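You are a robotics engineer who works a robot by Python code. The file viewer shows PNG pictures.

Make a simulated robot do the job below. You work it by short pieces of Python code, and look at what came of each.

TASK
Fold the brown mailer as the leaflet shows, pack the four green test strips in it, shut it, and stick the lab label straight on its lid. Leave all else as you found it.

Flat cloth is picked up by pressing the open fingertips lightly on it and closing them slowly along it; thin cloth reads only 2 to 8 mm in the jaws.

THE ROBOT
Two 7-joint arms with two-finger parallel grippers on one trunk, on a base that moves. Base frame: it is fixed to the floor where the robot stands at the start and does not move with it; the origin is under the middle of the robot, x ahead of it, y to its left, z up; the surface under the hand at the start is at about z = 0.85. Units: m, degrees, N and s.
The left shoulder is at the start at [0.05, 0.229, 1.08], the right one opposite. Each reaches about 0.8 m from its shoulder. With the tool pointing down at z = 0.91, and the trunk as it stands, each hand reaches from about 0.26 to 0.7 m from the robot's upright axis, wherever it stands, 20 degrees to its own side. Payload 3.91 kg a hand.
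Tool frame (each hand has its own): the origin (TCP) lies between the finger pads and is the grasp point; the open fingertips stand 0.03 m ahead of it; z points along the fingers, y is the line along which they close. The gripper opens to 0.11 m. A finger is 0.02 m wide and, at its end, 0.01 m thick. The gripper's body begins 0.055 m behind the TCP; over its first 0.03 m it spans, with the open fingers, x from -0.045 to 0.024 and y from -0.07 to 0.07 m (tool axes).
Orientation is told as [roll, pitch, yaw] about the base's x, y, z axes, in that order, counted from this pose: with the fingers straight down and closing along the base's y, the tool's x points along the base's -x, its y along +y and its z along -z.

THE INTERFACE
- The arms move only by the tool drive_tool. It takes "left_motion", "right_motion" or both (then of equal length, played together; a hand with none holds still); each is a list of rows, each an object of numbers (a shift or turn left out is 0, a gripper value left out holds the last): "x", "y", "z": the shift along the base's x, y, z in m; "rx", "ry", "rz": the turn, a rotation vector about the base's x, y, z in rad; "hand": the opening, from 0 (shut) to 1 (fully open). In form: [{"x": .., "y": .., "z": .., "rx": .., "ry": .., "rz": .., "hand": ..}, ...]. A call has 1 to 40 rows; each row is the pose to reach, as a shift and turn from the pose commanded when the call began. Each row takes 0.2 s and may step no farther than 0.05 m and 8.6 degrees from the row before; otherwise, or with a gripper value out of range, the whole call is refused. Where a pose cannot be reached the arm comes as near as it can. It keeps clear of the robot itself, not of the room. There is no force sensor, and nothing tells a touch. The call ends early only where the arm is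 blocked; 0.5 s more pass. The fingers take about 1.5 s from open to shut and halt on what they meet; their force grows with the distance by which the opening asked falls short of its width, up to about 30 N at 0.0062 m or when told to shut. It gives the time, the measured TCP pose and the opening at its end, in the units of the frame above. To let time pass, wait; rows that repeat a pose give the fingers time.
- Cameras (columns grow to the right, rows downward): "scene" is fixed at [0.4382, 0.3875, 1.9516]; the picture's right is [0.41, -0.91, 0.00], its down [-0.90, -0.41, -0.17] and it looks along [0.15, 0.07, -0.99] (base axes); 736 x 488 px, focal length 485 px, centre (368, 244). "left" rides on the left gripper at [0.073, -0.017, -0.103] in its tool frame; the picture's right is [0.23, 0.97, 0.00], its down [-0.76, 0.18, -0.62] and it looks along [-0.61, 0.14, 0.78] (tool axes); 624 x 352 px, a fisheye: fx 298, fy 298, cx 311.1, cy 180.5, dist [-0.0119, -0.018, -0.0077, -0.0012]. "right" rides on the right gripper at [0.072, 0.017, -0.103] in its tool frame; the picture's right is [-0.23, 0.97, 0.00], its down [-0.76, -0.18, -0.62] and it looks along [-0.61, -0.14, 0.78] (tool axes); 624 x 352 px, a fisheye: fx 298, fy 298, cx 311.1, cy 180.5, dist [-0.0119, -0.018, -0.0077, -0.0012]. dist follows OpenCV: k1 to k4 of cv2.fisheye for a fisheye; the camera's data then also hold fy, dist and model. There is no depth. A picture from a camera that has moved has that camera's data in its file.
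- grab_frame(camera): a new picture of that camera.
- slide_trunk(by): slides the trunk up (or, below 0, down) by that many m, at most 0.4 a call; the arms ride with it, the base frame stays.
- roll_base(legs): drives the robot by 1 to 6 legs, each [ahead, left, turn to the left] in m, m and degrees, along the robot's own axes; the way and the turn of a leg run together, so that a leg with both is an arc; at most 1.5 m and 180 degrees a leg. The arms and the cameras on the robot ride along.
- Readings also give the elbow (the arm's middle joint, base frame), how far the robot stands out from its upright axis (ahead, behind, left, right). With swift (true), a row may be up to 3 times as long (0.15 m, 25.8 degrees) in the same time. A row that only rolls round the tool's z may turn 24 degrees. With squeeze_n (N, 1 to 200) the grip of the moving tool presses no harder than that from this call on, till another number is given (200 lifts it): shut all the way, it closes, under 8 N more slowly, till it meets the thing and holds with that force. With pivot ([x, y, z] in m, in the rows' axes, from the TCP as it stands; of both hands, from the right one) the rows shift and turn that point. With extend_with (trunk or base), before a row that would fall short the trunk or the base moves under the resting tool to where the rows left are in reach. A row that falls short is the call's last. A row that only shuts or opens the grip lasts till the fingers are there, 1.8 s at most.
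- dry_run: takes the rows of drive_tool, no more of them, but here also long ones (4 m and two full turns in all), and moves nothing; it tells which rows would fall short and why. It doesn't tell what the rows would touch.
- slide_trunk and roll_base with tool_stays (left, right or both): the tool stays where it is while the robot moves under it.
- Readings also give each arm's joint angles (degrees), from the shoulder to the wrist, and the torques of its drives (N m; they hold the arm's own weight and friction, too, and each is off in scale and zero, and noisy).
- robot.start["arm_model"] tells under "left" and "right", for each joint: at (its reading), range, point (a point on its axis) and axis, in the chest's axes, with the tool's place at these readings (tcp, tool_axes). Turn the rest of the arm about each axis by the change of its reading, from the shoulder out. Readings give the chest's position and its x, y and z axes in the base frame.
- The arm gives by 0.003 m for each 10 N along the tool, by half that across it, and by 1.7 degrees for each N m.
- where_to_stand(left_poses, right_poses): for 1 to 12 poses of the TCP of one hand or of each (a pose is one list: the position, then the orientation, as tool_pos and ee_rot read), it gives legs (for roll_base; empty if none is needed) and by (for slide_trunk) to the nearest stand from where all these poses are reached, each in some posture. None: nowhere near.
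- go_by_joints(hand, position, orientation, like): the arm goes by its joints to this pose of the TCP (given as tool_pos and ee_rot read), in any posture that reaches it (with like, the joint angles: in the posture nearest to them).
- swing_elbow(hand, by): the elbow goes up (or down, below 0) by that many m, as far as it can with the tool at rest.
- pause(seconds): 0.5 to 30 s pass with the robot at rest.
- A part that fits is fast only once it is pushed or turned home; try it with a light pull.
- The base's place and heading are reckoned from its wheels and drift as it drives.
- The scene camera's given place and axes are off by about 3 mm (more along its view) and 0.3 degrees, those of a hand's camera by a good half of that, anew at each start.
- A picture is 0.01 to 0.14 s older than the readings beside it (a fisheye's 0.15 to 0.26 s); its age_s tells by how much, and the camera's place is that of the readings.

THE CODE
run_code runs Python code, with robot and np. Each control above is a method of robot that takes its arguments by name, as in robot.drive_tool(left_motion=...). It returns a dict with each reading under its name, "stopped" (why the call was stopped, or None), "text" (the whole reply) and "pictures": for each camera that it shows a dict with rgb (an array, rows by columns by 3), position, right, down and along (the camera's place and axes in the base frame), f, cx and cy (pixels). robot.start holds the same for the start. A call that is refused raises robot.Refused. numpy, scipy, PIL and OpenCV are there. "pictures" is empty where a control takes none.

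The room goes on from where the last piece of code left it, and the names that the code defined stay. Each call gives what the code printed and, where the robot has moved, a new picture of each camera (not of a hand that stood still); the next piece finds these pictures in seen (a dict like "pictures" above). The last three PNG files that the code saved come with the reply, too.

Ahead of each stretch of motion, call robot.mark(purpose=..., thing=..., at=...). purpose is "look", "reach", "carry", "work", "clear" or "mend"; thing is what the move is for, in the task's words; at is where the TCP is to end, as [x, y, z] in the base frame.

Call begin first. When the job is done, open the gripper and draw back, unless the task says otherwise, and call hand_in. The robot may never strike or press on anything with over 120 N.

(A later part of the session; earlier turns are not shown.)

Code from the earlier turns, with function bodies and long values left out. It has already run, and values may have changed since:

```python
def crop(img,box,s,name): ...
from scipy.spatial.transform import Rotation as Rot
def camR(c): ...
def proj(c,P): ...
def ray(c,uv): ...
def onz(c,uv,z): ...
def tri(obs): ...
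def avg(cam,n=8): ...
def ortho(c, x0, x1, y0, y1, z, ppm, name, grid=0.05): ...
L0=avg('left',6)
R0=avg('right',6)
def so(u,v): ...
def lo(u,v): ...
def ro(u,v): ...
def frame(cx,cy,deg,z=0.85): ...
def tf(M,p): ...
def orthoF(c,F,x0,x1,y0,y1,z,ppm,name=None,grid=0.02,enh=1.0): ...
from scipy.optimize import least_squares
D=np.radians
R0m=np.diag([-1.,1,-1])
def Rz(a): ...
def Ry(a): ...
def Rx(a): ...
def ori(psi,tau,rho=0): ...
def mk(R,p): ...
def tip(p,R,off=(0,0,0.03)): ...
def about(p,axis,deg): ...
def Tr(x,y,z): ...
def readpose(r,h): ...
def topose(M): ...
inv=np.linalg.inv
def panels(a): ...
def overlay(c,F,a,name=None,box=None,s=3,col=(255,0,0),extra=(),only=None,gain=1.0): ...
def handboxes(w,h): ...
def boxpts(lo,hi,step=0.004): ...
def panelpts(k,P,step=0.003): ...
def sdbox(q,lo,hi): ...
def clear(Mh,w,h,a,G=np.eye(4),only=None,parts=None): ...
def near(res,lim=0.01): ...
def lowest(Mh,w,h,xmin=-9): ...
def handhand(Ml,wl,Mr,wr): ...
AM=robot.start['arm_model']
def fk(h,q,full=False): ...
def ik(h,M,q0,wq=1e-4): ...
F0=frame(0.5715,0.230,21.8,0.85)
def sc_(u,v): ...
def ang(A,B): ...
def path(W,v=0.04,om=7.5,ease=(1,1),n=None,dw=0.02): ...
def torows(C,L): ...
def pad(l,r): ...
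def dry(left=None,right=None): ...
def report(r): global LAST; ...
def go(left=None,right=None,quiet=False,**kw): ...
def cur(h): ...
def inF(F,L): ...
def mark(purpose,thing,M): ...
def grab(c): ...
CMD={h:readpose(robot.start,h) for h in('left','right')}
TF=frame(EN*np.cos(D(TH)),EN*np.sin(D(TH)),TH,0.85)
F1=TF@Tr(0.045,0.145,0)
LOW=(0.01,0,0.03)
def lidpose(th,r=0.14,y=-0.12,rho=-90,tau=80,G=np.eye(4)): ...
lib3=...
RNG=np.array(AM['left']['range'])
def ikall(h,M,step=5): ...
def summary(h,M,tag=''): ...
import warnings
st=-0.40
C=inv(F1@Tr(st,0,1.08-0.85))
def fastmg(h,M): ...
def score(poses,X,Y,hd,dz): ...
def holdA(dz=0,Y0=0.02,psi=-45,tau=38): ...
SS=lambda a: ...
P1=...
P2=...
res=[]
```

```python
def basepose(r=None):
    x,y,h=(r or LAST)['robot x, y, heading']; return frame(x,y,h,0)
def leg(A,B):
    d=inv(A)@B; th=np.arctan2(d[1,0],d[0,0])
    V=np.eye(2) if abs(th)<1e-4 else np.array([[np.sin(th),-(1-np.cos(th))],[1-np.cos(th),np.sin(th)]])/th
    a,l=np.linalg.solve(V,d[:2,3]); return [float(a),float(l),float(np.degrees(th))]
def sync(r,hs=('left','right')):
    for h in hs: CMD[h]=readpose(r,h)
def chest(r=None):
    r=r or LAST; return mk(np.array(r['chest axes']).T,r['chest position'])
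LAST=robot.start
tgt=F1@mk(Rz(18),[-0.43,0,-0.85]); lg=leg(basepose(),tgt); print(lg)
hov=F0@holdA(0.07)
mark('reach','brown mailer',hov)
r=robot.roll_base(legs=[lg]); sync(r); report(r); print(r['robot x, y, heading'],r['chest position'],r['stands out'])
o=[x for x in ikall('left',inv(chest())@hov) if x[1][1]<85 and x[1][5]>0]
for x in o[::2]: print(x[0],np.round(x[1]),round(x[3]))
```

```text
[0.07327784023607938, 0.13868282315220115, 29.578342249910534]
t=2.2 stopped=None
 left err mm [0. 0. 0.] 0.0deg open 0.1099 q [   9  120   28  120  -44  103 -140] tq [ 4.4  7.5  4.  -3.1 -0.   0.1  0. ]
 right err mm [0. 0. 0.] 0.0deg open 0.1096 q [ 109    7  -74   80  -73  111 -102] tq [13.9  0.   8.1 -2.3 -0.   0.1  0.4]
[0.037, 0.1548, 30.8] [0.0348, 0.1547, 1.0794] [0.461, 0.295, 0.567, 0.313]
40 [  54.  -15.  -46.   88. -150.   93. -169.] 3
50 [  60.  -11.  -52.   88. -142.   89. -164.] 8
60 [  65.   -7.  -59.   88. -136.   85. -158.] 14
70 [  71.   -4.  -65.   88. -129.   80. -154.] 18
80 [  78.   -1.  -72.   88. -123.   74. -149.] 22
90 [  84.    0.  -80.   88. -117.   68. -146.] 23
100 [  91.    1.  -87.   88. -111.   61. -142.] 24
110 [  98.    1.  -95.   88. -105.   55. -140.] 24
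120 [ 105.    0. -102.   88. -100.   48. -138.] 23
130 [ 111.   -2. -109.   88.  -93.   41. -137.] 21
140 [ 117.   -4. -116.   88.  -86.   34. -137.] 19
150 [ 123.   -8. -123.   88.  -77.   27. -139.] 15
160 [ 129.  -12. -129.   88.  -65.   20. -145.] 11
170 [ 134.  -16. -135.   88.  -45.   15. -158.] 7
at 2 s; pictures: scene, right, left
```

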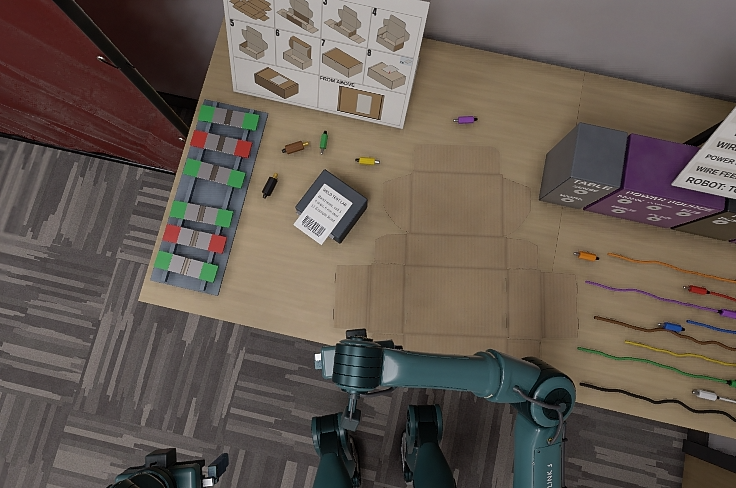

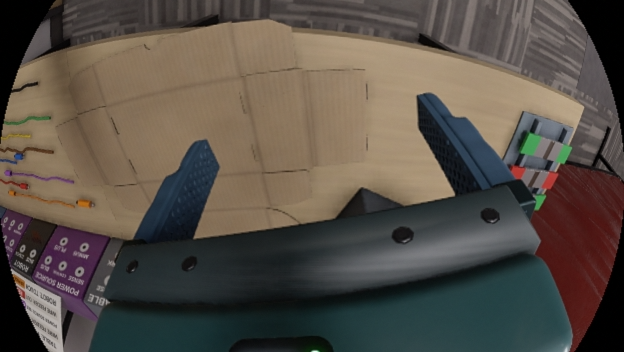

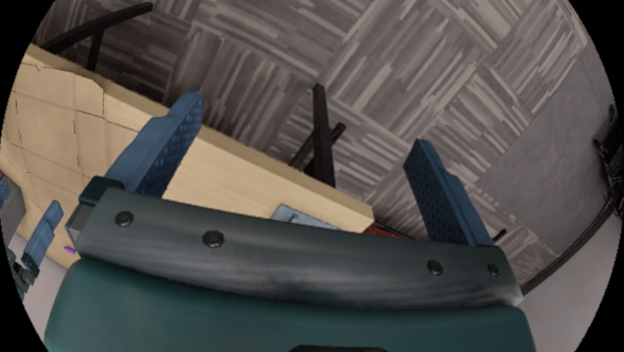

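```python
R1=seen['right']; L1=seen['left']
preR=F1@Tr(-0.02,-0.11,0.10)@lidpose(15,rho=180,tau=72)
mid=mk(Rot.from_matrix([CMD['right'][:3,:3],preR[:3,:3]]).mean().as_matrix(),(CMD['right'][:3,3]+preR[:3,3])/2+[0,0,0.03])
pr=path([cur('right'),(mid,0.05),(preR,0.0)],v=0.045,om=8)
print(len(pr),dry(right=pr))
summary('right',inv(chest())@preR)
for t in (15,50,90,125): summary('right',inv(chest())@F1@lidpose(t,rho=180))
overlay(R1,F0,{},'a.png',(30,0,420,260),4)
```

```text
17 every row is in reach
 | A+ sw -175..110 best 90 mg 30 q [97, 72, -109, 57, -9, 84, -98] | A- sw -175..80 best 55 mg 23 q [53, 66, -36, 57, 140, -91, 98] | B+ sw -180..175 best 140 mg 11 q [-54, 127, 1, 57, 37, 90, -120] | B- sw -180..175 best 140 mg 11 q [-54, 127, 1, 57, -143, -90, 60]
 | A+ sw -155..130 best 95 mg 41 q [72, 58, -95, 53, 0, 74, -110] | A- sw -155..130 best 45 mg 31 q [41, 47, -25, 53, 131, -83, 91]
 | A+ sw -165..115 best 90 mg 49 q [82, 71, -96, 75, -4, 65, -101] | A- sw -165..115 best 40 mg 34 q [32, 52, -10, 75, 127, -80, 107] | B+ sw 115..165 best 145 mg 9 q [-56, 134, 2, 75, 51, 79, -133] | B- sw 115..165 best 145 mg 9 q [-56, 134, 2, 75, -129, -79, 47]
 | A+ sw -175..90 best 45 mg 43 q [9, 59, 8, 101, -48, 72, -63] | A- sw -175..75 best 35 mg 37 q [12, 52, 12, 101, 125, -78, 122] | B+ sw 90..160 best 105 mg 40 q [-26, 106, 4, 101, 14, 57, -112] | B- sw 110..160 best 130 mg 22 q [-28, 124, -10, 101, -141, -66, 48]
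 | A+ sw -180..175 best 20 mg 25 q [-1, 36, 31, 118, -64, 87, -49] | A- sw -180..175 best 20 mg 25 q [-1, 36, 31, 118, 116, -87, 131] | B+ sw 65..160 best 85 mg 25 q [95, 100, -108, 118, -11, 51, -96] | B- sw 65..160 best 130 mg 22 q [-13, 124, -28, 118, -141, -61, 38]
at 2 s; pictures: scene, a.png
```

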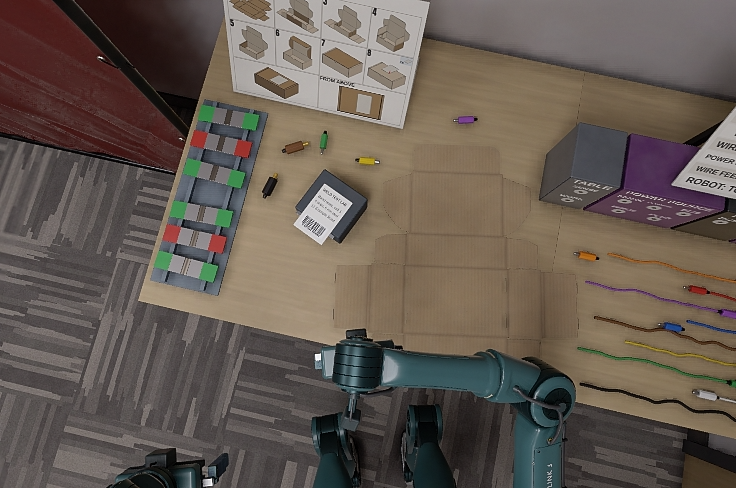

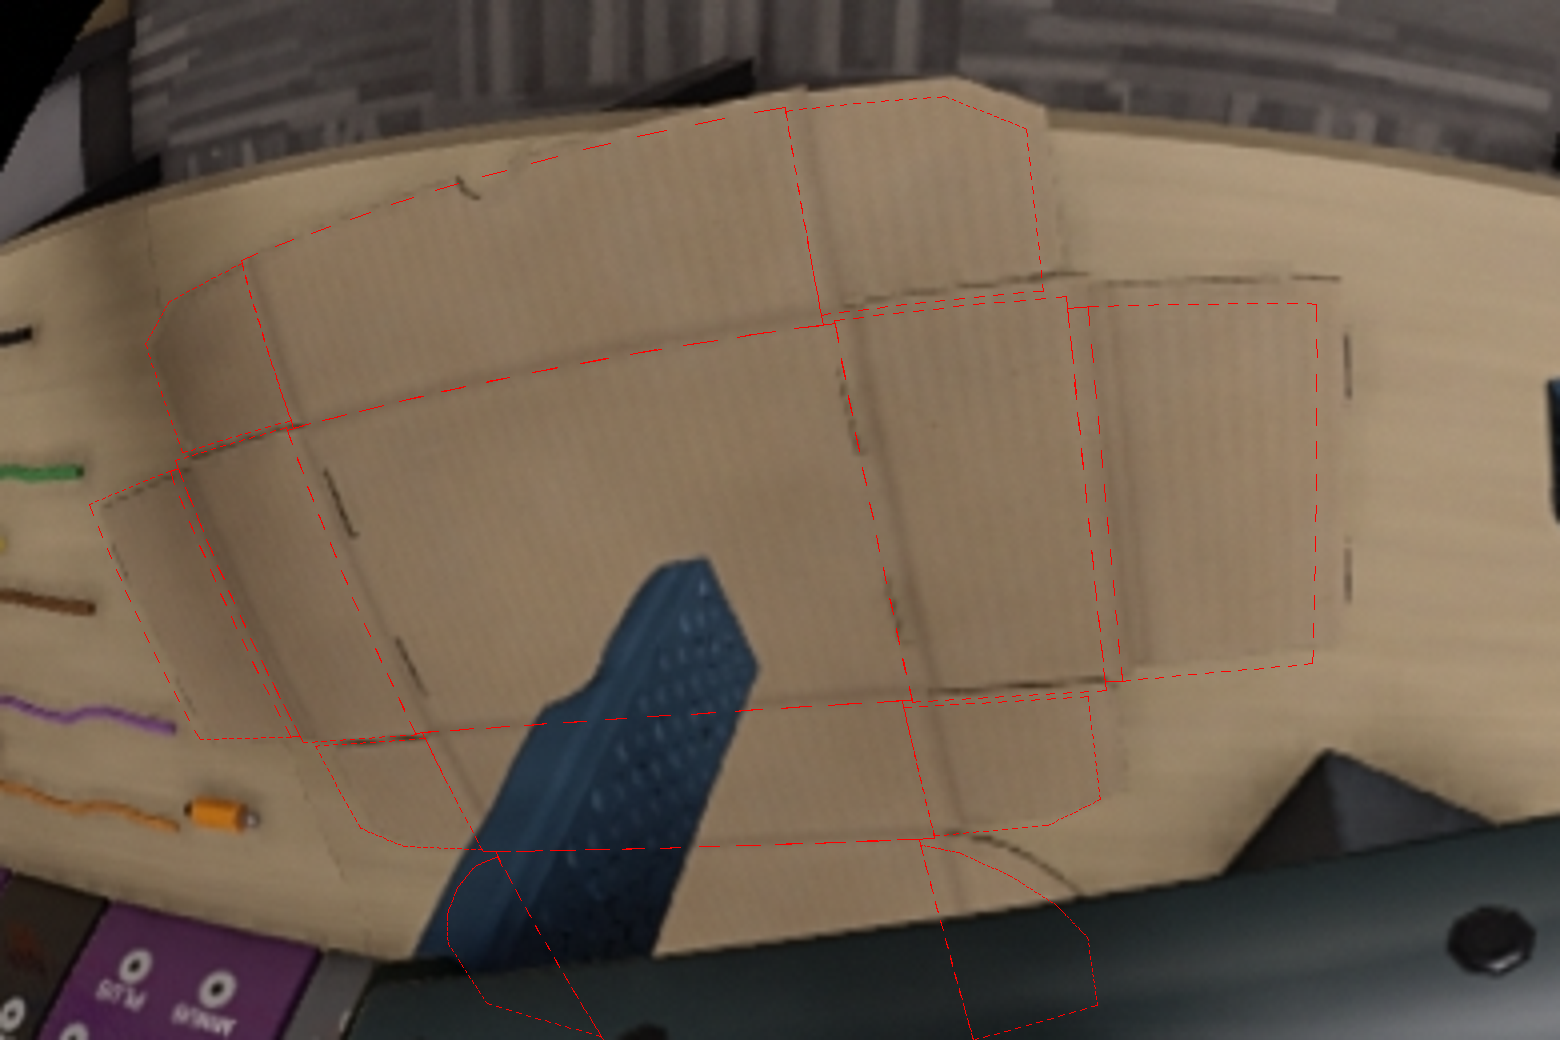

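```python
mark('reach','brown mailer (lid)',preR)
go(right=pr)
mark('reach','brown mailer (base)',hov)
p=topose(hov)
r=robot.go_by_joints(hand='left',position=[float(x) for x in p[:3]],orientation=[float(x) for x in p[3:]],like=[84,0,-80,88,-117,68,-146])
CMD['left']=hov; report(r); print(r['chest position'],r['robot x, y, heading'],r['left_elbow'],r['right_elbow'])
```

```text
t=6.0 stopped=None
 left err mm [0.  0.1 0.1] 0.0deg open 0.1099 q [   9  120   27  120  -45  103 -140] tq [ 4.5  7.7  4.1 -3.  -0.1  0.1  0.1]
 right err mm [ 1.6  1.6 -2.1] 0.2deg open 0.0004 q [ 73  72 -74  56 -22  86 -91] tq [10.7  3.8  8.1  0.9  0.9  0.   0.4]
t=10.4 stopped=None
 left err mm [0.2 0.4 0.2] 0.2deg open 0.1099 q [  85    1  -80   87 -116   67 -146] tq [14.8 -0.5  6.8  1.4 -0.4 -0.4  0.1]
 right err mm [-0.   3.3 -1.9] 0.2deg open 0.0004 q [ 77  72 -78  57 -21  86 -91] tq [11.   2.4  8.2  0.2  0.8  0.1  0.4]
[0.0347, 0.154, 1.079] [0.037, 0.1552, 30.9] [0.2346, 0.5215, 1.0556] [0.4369, -0.2058, 1.0583]
at 10 s; pictures: scene, right, left
```

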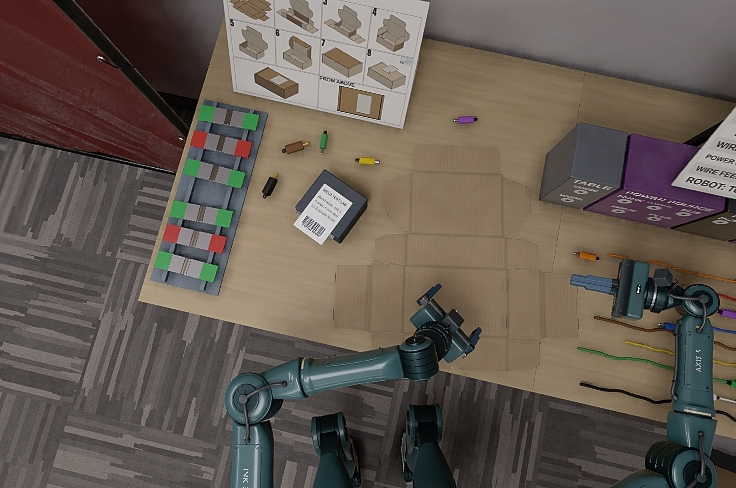

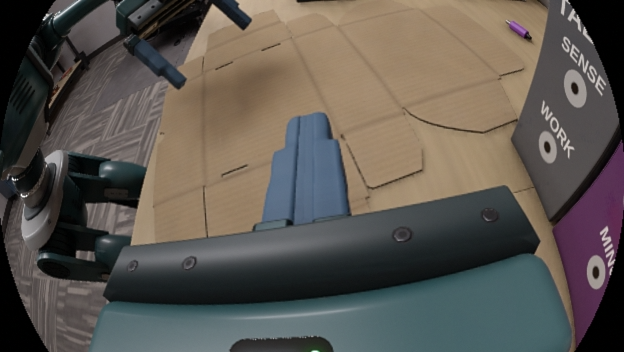

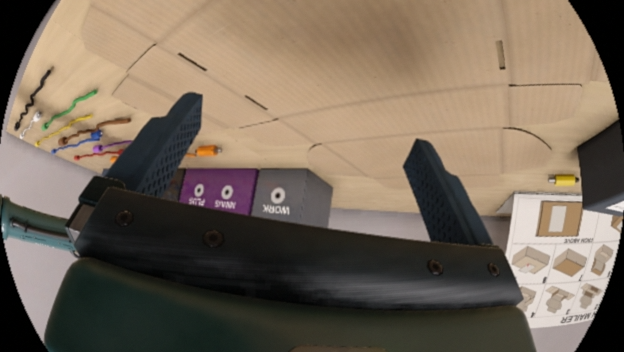

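```python
R2=seen['right']; L2=seen['left']; S2=seen['scene']
overlay(R2,F0,{},'a.png',(130,0,560,260),3.6)
overlay(L2,F0,{},'b.png',(60,0,624,200),2.8)
crop(S2['rgb'],(390,240,736,400),4.5,'c.png')
```

```text
at 10 s; pictures: a.png, b.png, c.png
```

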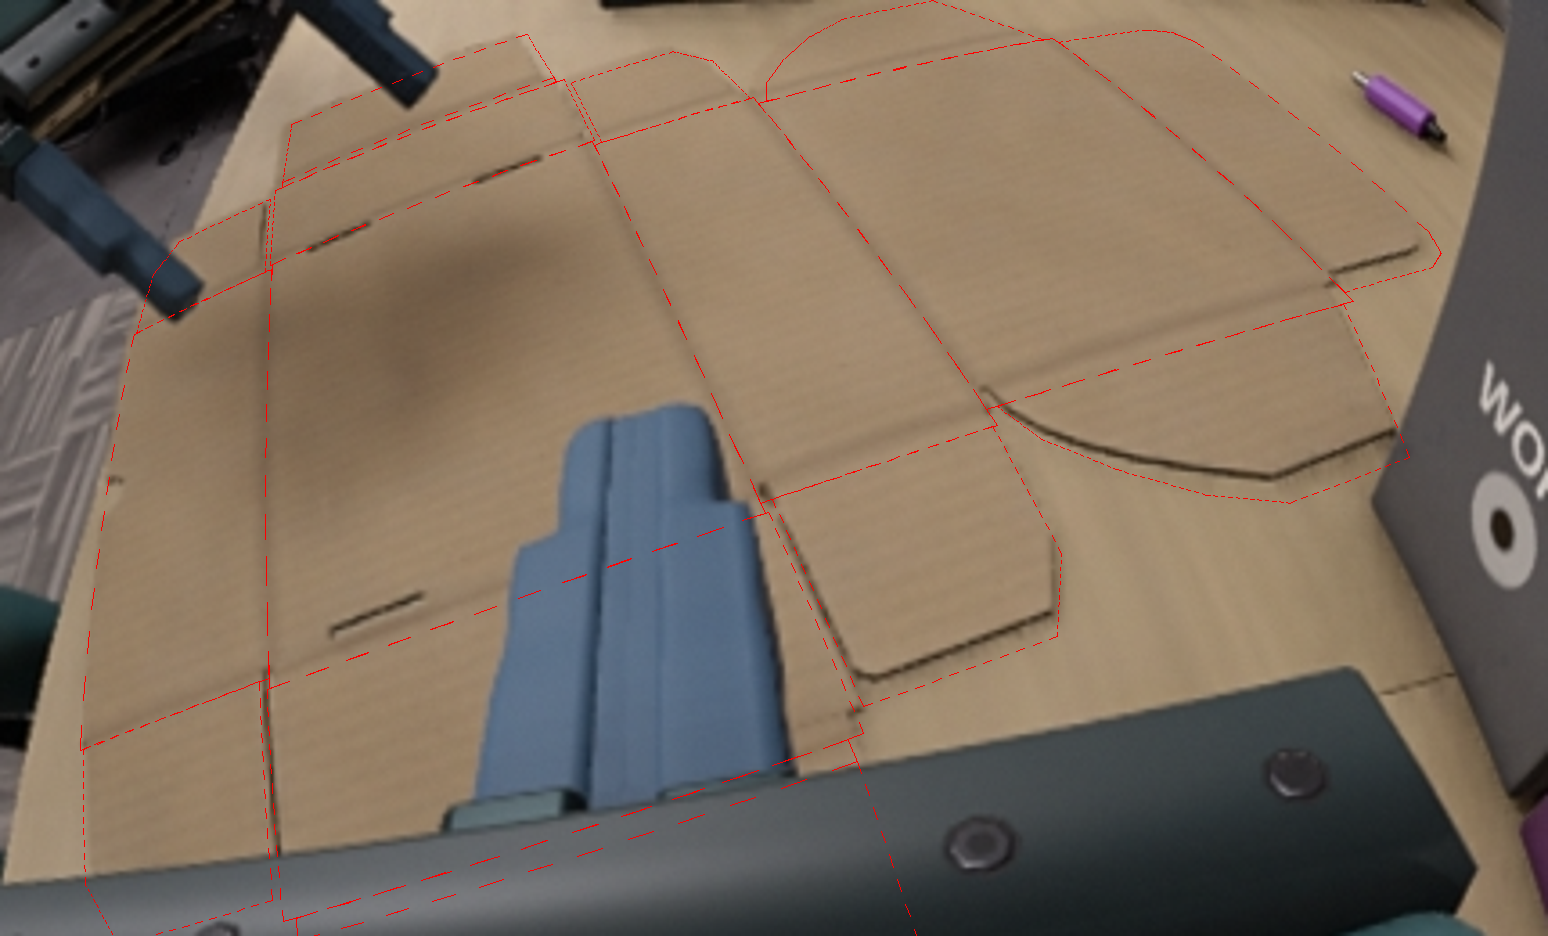

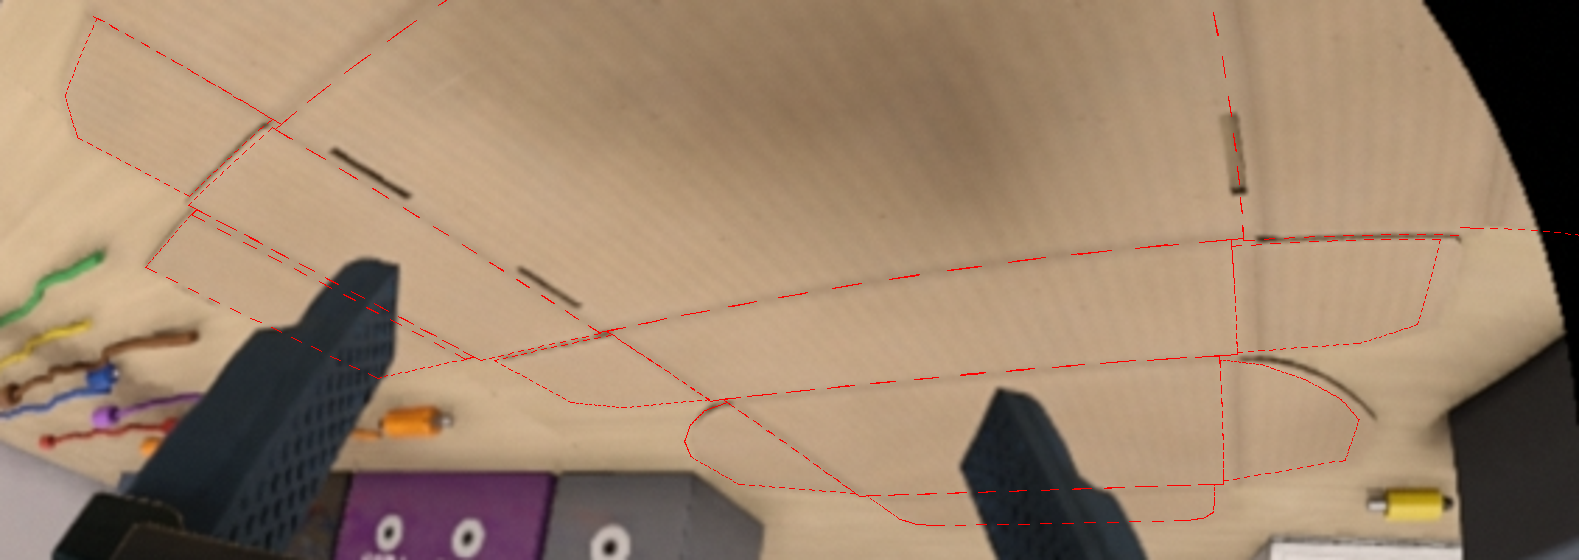

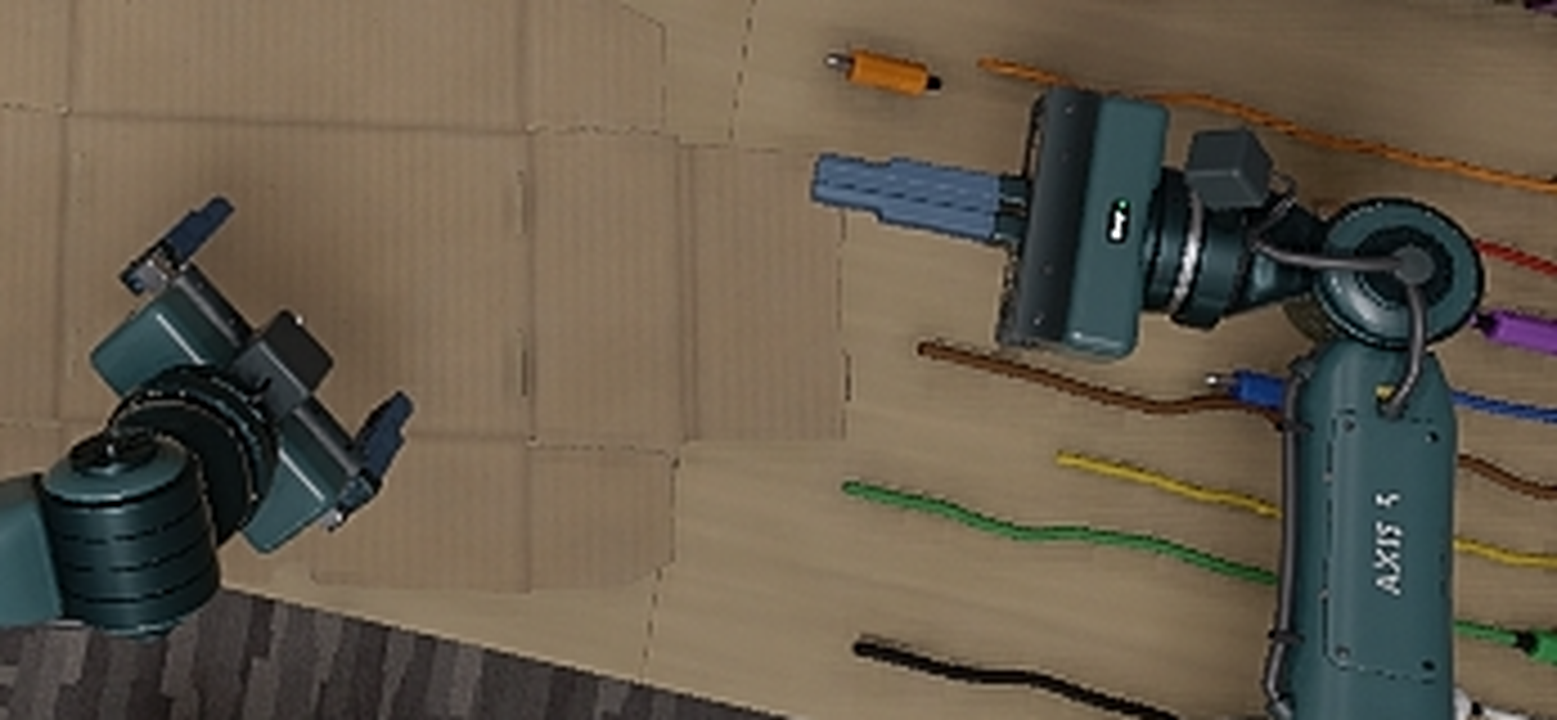

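```python
def fitF(obs,F,freez=True):
    def Fm(p): return F@mk(Rz(p[2]),[p[0],p[1],p[3] if freez else 0])
    def f(p): return np.concatenate([proj(c,tf(Fm(p),X))-np.array(uv) for c,X,uv in obs]+[[p[3]*1e-3]])
    s=least_squares(f,np.zeros(4),loss='soft_l1',x_scale=[.001,.001,.2,.001]); print('d',s.x,'res',np.round(np.linalg.norm(f(s.x)[:-1].reshape(-1,2),axis=1),1)); return Fm(s.x)
def px(box,s,u,v): return (box[0]+u/s,box[1]+v/s)
z=0.0015
oR=[(R2,[X,Y,z],px((130,0),3.6,u,v)) for X,Y,u,v in[(-0.0785,-0.115,266,672),(0.0785,-0.114,763,487),(0.133,-0.186,1053,612),(0.218,-0.173,1272,477),(0.3003,-0.102,1332,273),(0.1515,-0.107,983,387),(0.0785,0.115,583,133)]]
oL=[(L2,[X,Y,z],px((60,0),2.8,u,v)) for X,Y,u,v in[(0.0785,0.114,1257,239),(0.152,0.107,1242,358),(-0.0785,-0.115,272,121),(0.0785,-0.114,615,331),(0.152,-0.107,730,403),(-0.0705,-0.2715,147,262)]]
o1=[(R1,[X,Y,z],px((30,0),4,u,v)) for X,Y,u,v in[(-0.0785,0.116,846,308),(0.0785,0.116,928,692),(-0.0785,-0.115,305,425),(0.0785,-0.115,430,737),(-0.0705,0.2715,1340,279),(-0.0705,-0.2715,103,506),(-0.1503,0.114,806,88),(-0.1503,-0.114,252,257),(-0.133,0.186,1046,107),(-0.146,0.163,955,76)]]
for o in(oR,oL,o1): fitF(o,F0)
F0o=fitF(oR+oL+o1,F0)
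print(F0o)
```

```text
d [-0.0014  0.0043  1.0833  0.0006] res [0.6 1.  0.4 2.3 0.7 1.  1.8]
d [-0.0043  0.0066  0.5374  0.0023] res [0.5 0.7 1.4 1.1 2.  2.4]
d [-0.0023  0.0086  1.1848 -0.0007] res [1.4 1.  1.1 2.5 0.4 1.  1.5 0.3 0.6 1.7]
d [-0.0026  0.0063  0.7392  0.0008] res [2.5 2.7 2.8 0.4 1.7 2.5 1.2 0.8 1.2 2.5 2.3 3.3 2.2 1.4 1.6 2.2 0.7 2.5 2.2 2.8 1.5 2.1 1.4]
[[ 0.9236 -0.3833  0.      0.5668]
 [ 0.3833  0.9236  0.      0.2349]
 [ 0.      0.      1.      0.8508]
 [ 0.      0.      0.      1.    ]]
at 10 s; pictures: none, as the robot has not moved
```

```python
def fingerfig(c,M,w,box,s,name):
    ex=[]
    for sg in(1,-1):
        y=sg*w/2
        pts=[[0.01,y,-0.03],[0.01,y,0.03],[-0.01,y,0.03],[-0.01,y,-0.03]]
        ex+=[(tf(M,pts[i]),tf(M,pts[i+1])) for i in range(3)]
        ex+=[(tf(M,[0.01,y,0.03]),tf(M,[0.01,y+sg*0.01,0.03])),(tf(M,[0.01,y+sg*0.01,0.03]),tf(M,[0.01,y+sg*0.01,0.0]))]
    return overlay(c,F0,None,name,box,s,extra=ex)
fingerfig(L0,readpose(robot.start,'left'),0.11,(110,70,490,250),4,'a.png')
fingerfig(R0,readpose(robot.start,'right'),0.11,(130,70,510,250),4,'b.png')
fingerfig(R2,readpose(LAST,'right'),0.0,(240,90,380,240),6,'c.png')
```

```text
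at 10 s; pictures: a.png, b.png, c.png
```

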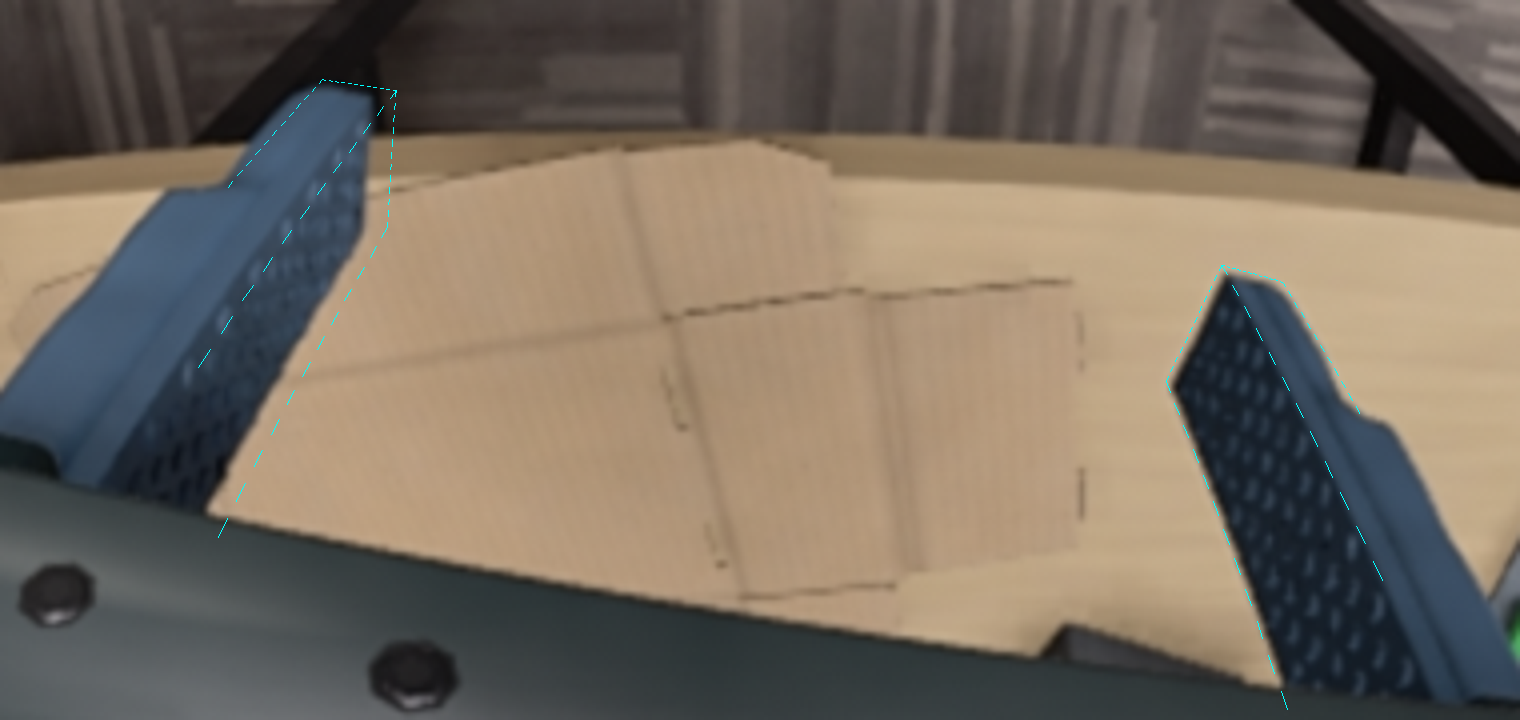

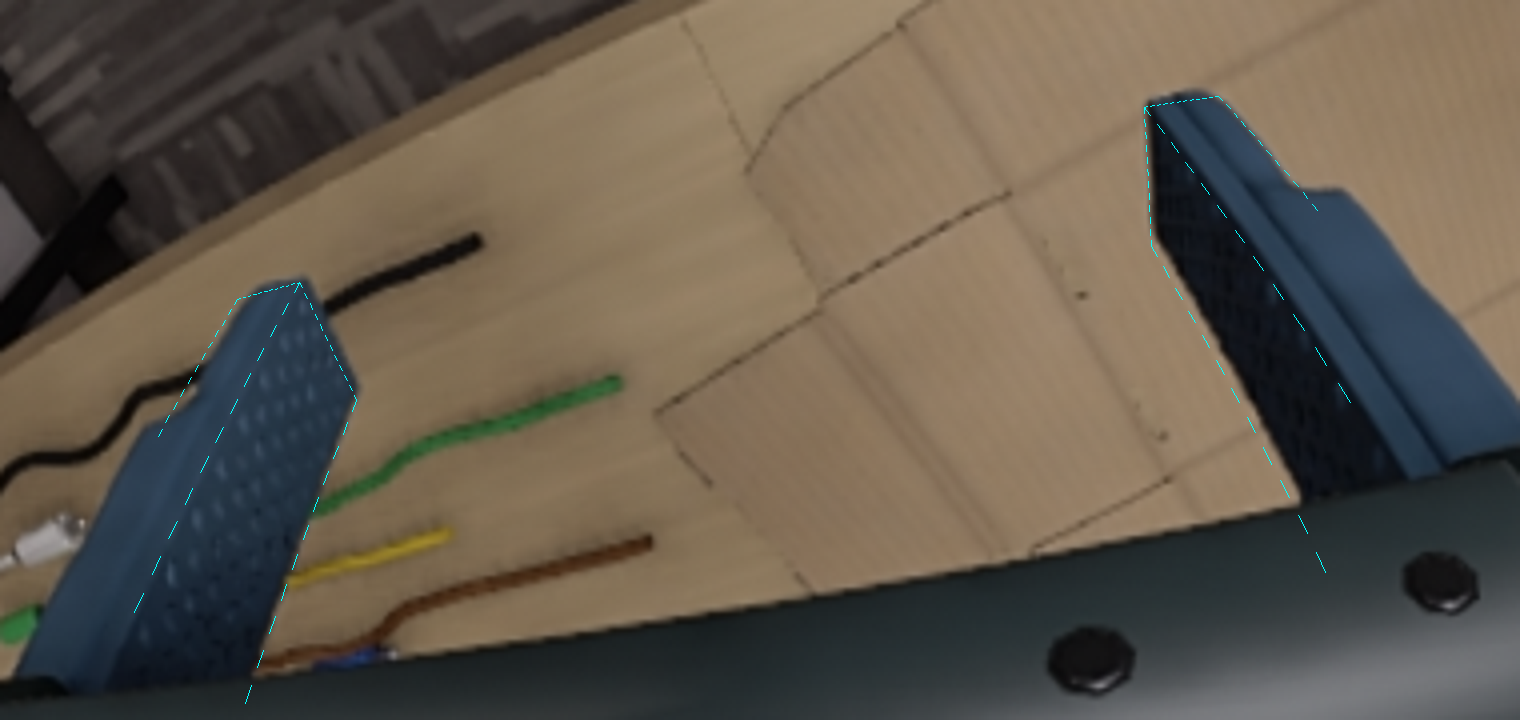

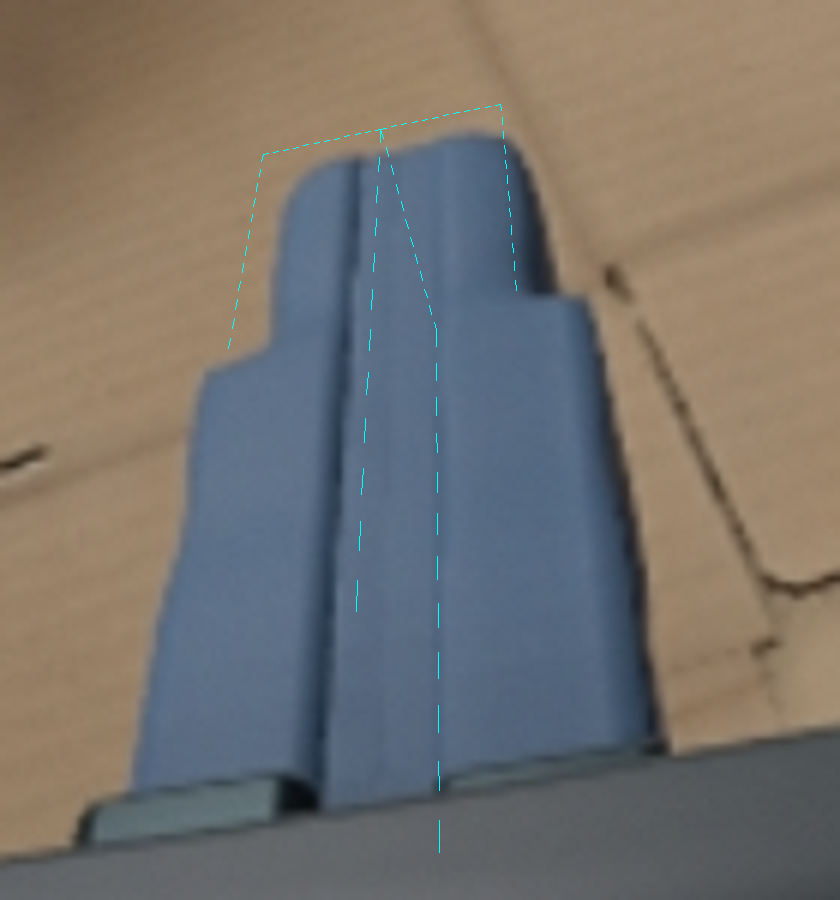

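```python
def campose(c): return mk(camR(c).T,c['position'])
def withpose(c,M):
    d=dict(c); d['position']=M[:3,3].copy(); d['right'],d['down'],d['along']=M[:3,:3].T.copy(); return d
MOUNT={h:inv(readpose(robot.start,h))@campose(robot.start['pictures'][h]) for h in('left','right')}
def toolof(c,h): return campose(c)@inv(MOUNT[h])
O=F0o@inv(F0)
def sc2(c): return withpose(c,O@campose(c))
TFo=O@TF; F1o=O@F1
def jac(h,q):
    E=fk(h,q); J=np.zeros((6,7))
    for i in range(7):
        d=np.zeros(7); d[i]=0.01; E2=fk(h,np.array(q)+d)
        J[:3,i]=(E2[:3,3]-E[:3,3])/D(0.01); J[3:,i]=Rot.from_matrix(E2[:3,:3]@E[:3,:3].T).as_rotvec()/D(0.01)
    return J
def force(h,r,r0):
    J=jac(h,r[h+'_joint angles']); dt=np.array(r[h+'_joint torques'])-np.array(r0[h+'_joint torques'])
    Jt=J[:3]+np.cross(J[3:].T,0.03*fk(h,r[h+'_joint angles'])[:3,2]).T
    return chest(r)[:3,:3]@np.linalg.lstsq(Jt.T,dt,rcond=None)[0]
rh=LAST
a=F0o@holdA(0.02); b=F0o@holdA(-0.003)
pl=path([cur('left'),(a,0.09),(b,0.09)],v=0.014,dw=0.008)
print(len(pl),dry(left=pl))
mark('reach','brown mailer (base)',b)
r=go(left=pl); print(force('left',r,rh),r['chest position'])
```

```text
7 every row is in reach
t=12.2 stopped=None
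 left err mm [-0.7  1.1  2.9] 0.4deg open 0.0905 q [  79    2  -86   89 -124   61 -142] tq [11.4 -0.8  3.9  1.5  0.1  0.   0.1]
 right err mm [-0.5  3.2 -1.6] 0.2deg open 0.0004 q [ 77  72 -78  57 -21  86 -92] tq [10.5  2.   8.3  0.2  0.8  0.1  0.4]
[-0.2962 -1.5307 -7.1045] [0.0342, 0.154, 1.0792]
at 12 s; pictures: scene, left
```

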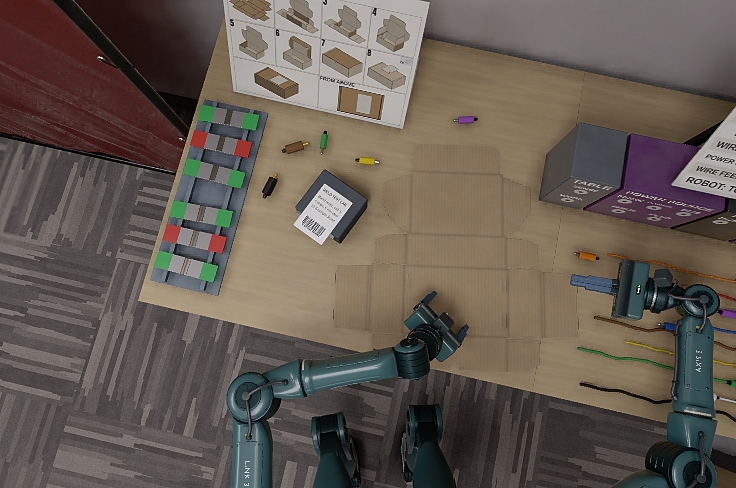

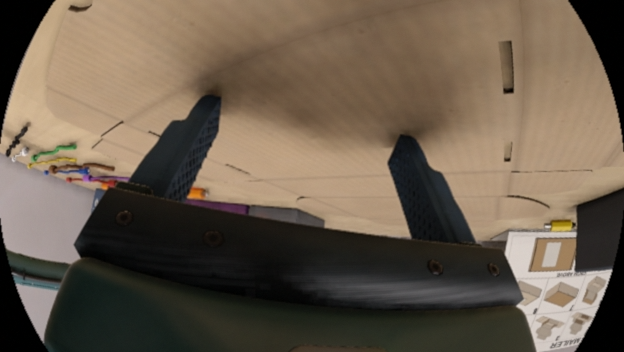

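```python
m1=TFo@mk(Rz(5.5),[0.122,0.134,0])
pl=path([cur('left'),(m1@holdA(-0.0035),0.09),(F1o@holdA(-0.0035),0.09)],v=0.015,om=3)
print(len(pl),dry(left=pl))
mark('work','brown mailer (slide to the table edge)',pl[-1][0])
r=go(left=pl); print(force('left',r,rh),r['chest position'])
S=sc2(grab('scene')); overlay(S,F1o,{},'a.png',(300,160,600,440),4.5)
```

```text
10 every row is in reach
t=14.6 stopped=None
 left err mm [0.5 0.4 3.3] 0.5deg open 0.0905 q [  78   18  -88  116 -124   62 -141] tq [10.7  0.   3.7  2.6  0.5  0.3  0.1]
 right err mm [-0.2  3.2 -2. ] 0.3deg open 0.0004 q [ 77  72 -78  57 -21  86 -91] tq [11.1  2.6  8.3  0.3  0.8  0.1  0.4]
[-5.0408  0.2512 -6.6167] [0.0346, 0.1539, 1.0791]
at 15 s; pictures: scene, left, a.png
```

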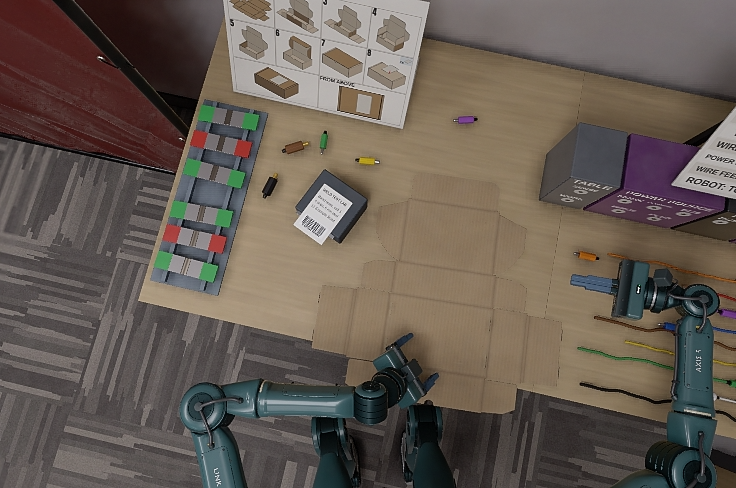

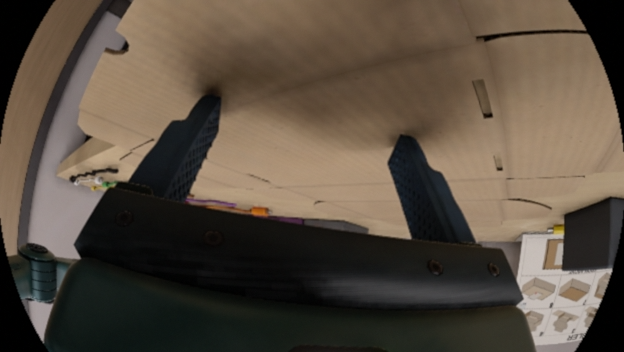

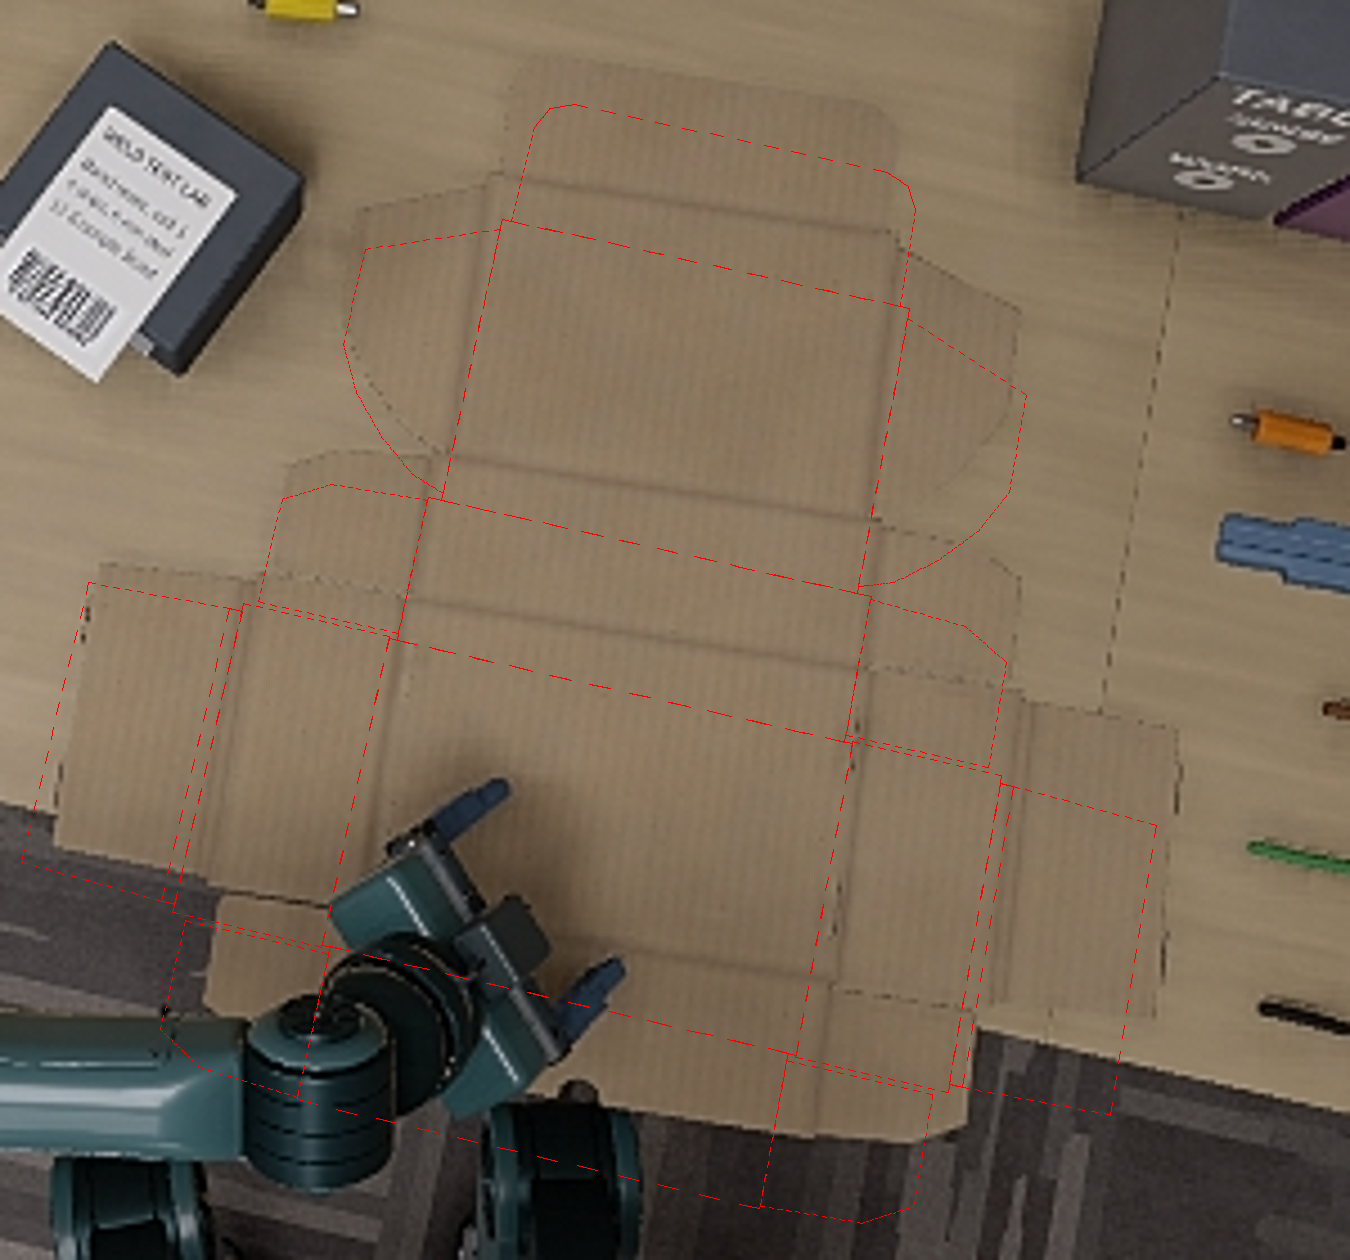

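```python
L3=seen['left']; R3=grab('right'); S3=sc2(seen['scene'])
b_=(300,160); s_=4.5
oS=[(S3,[X,Y,0.0015],px(b_,s_,u,v)) for X,Y,u,v in[(0.0775,0.116,404,599),(0.0775,-0.116,871,669),(-0.0775,-0.116,836,983),(0.151,0.107,447,455),(0.151,-0.107,872,520),(0.3003,-0.107,903,234),(0.3003,0.107,491,174),(0.0705,0.2715,100,563),(-0.0705,0.2715,54,846),(0.0705,-0.2715,1177,727),(-0.0705,-0.2715,1155,1019)]]
F2=fitF(oS,F1o,False); print(inv(TFo)@F2)
overlay(L3,F2,{},'a.png',(60,0,624,240),2.8)
overlay(R3,F2,{},'b.png',(60,0,500,260),3.5)
Ml=toolof(L3,'left'); print([tf(inv(F2)@Ml,[0.01,s*0.049,0.03]) for s in(1,-1)])
```

```text
d [ 0.0302 -0.009   3.9869  0.    ] res [1.5 0.5 0.3 0.5 1.  0.9 0.4 0.7 0.3 0.6 0.2]
[[ 0.9976 -0.0695  0.      0.0752]
 [ 0.0695  0.9976  0.      0.136 ]
 [ 0.      0.      1.      0.    ]
 [ 0.      0.      0.      1.    ]]
[array([-0.0163,  0.0661,  0.0029]), array([-0.0903,  0.0019,  0.0026])]
at 15 s; pictures: a.png, b.png
```

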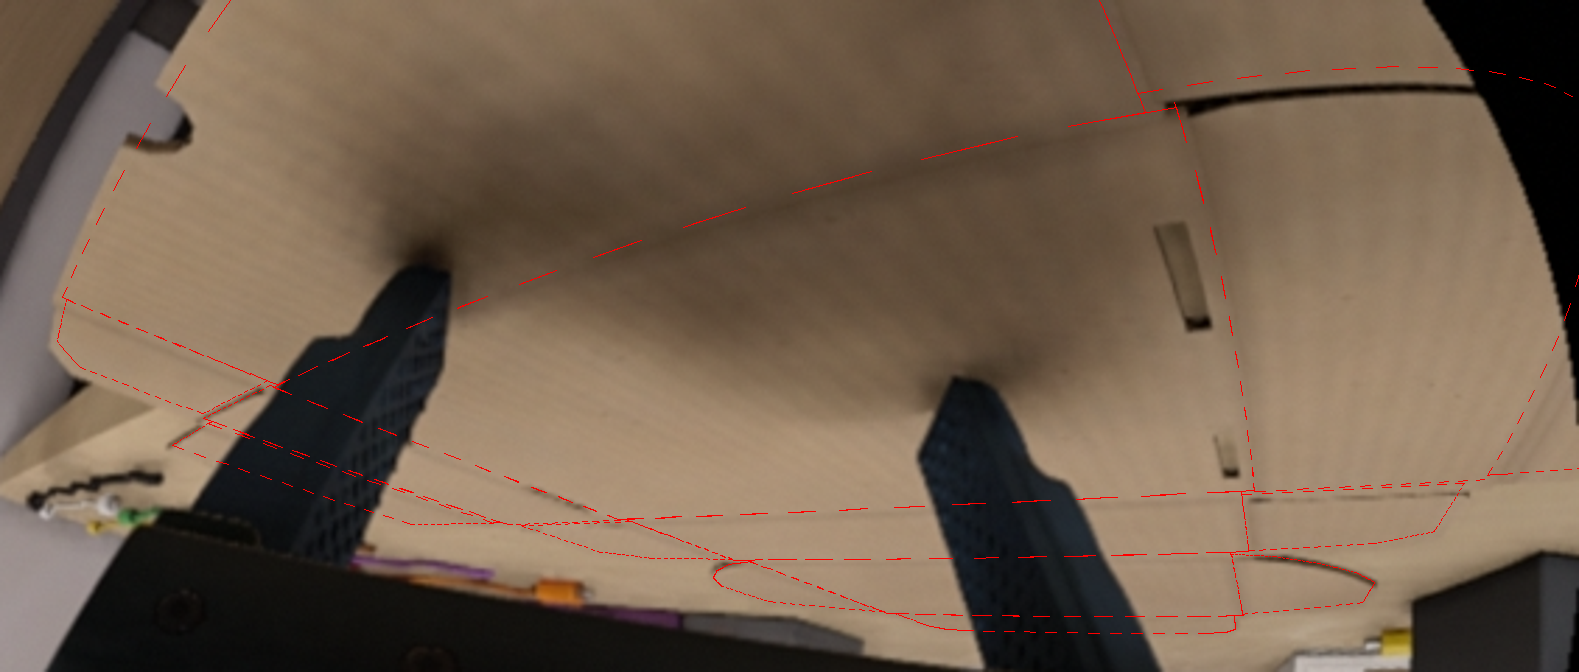

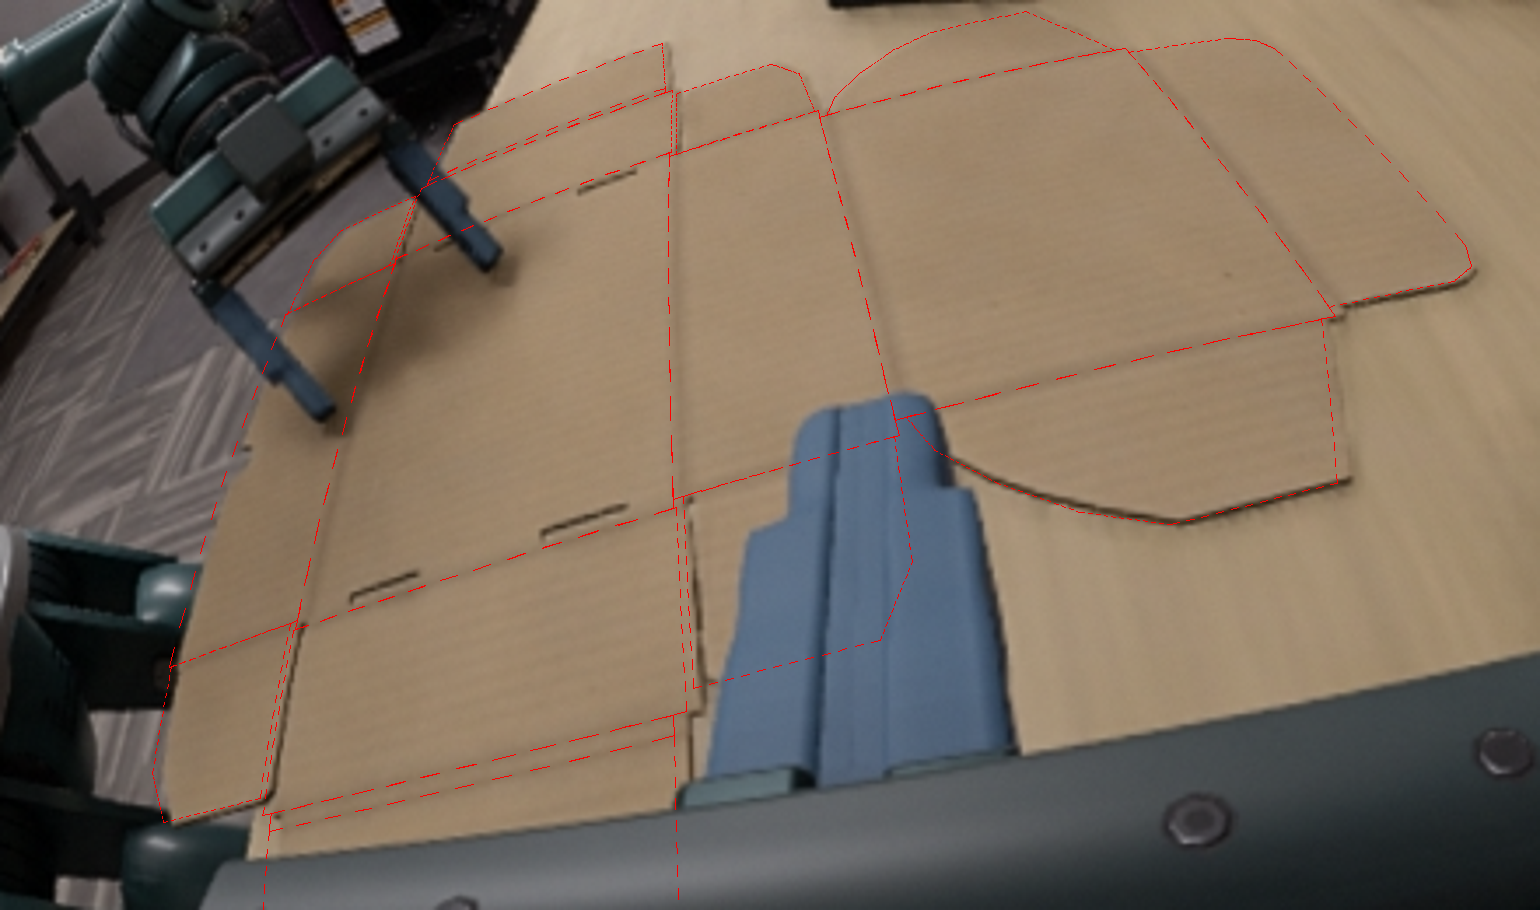

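```python
T0=Tr(0.010,0,0)
c0=CMD['left']
up=Tr(0,0,0.010)@c0
a=F2@T0@holdA(0.006); b=F2@T0@holdA(-0.004)
F1t=TFo@mk(Rz(-0.8),[0.036,0.140,0])
e=F1t@T0@holdA(-0.004)
pl=path([cur('left'),(up,0.09),(a,0.09),(b,0.09)],v=0.012,om=3)+path([(b,0.09),(e,0.09)],v=0.008,om=1.5)
print(len(pl),dry(left=pl))
mark('mend','brown mailer (slide to the table edge)',e)
r=go(left=pl); print(force('left',r,rh),r['chest position'])
S=sc2(grab('scene')); overlay(S,F1o,{},'a.png',(300,160,600,440),4.5)
```

```text
13 every row is in reach
t=17.5 stopped=None
 left err mm [0.6 1.  4.4] 0.9deg open 0.0906 q [  78   18  -88  116 -124   62 -141] tq [10.2 -0.3  3.3  2.3  0.6  0.4  0.1]
 right err mm [-0.2  3.1 -2. ] 0.1deg open 0.0004 q [ 77  72 -78  57 -21  86 -91] tq [11.3  2.5  8.4  0.3  0.8  0.1  0.4]
[-3.9714 -0.7099 -8.2045] [0.0345, 0.1538, 1.079]
at 18 s; pictures: scene, left, a.png
```

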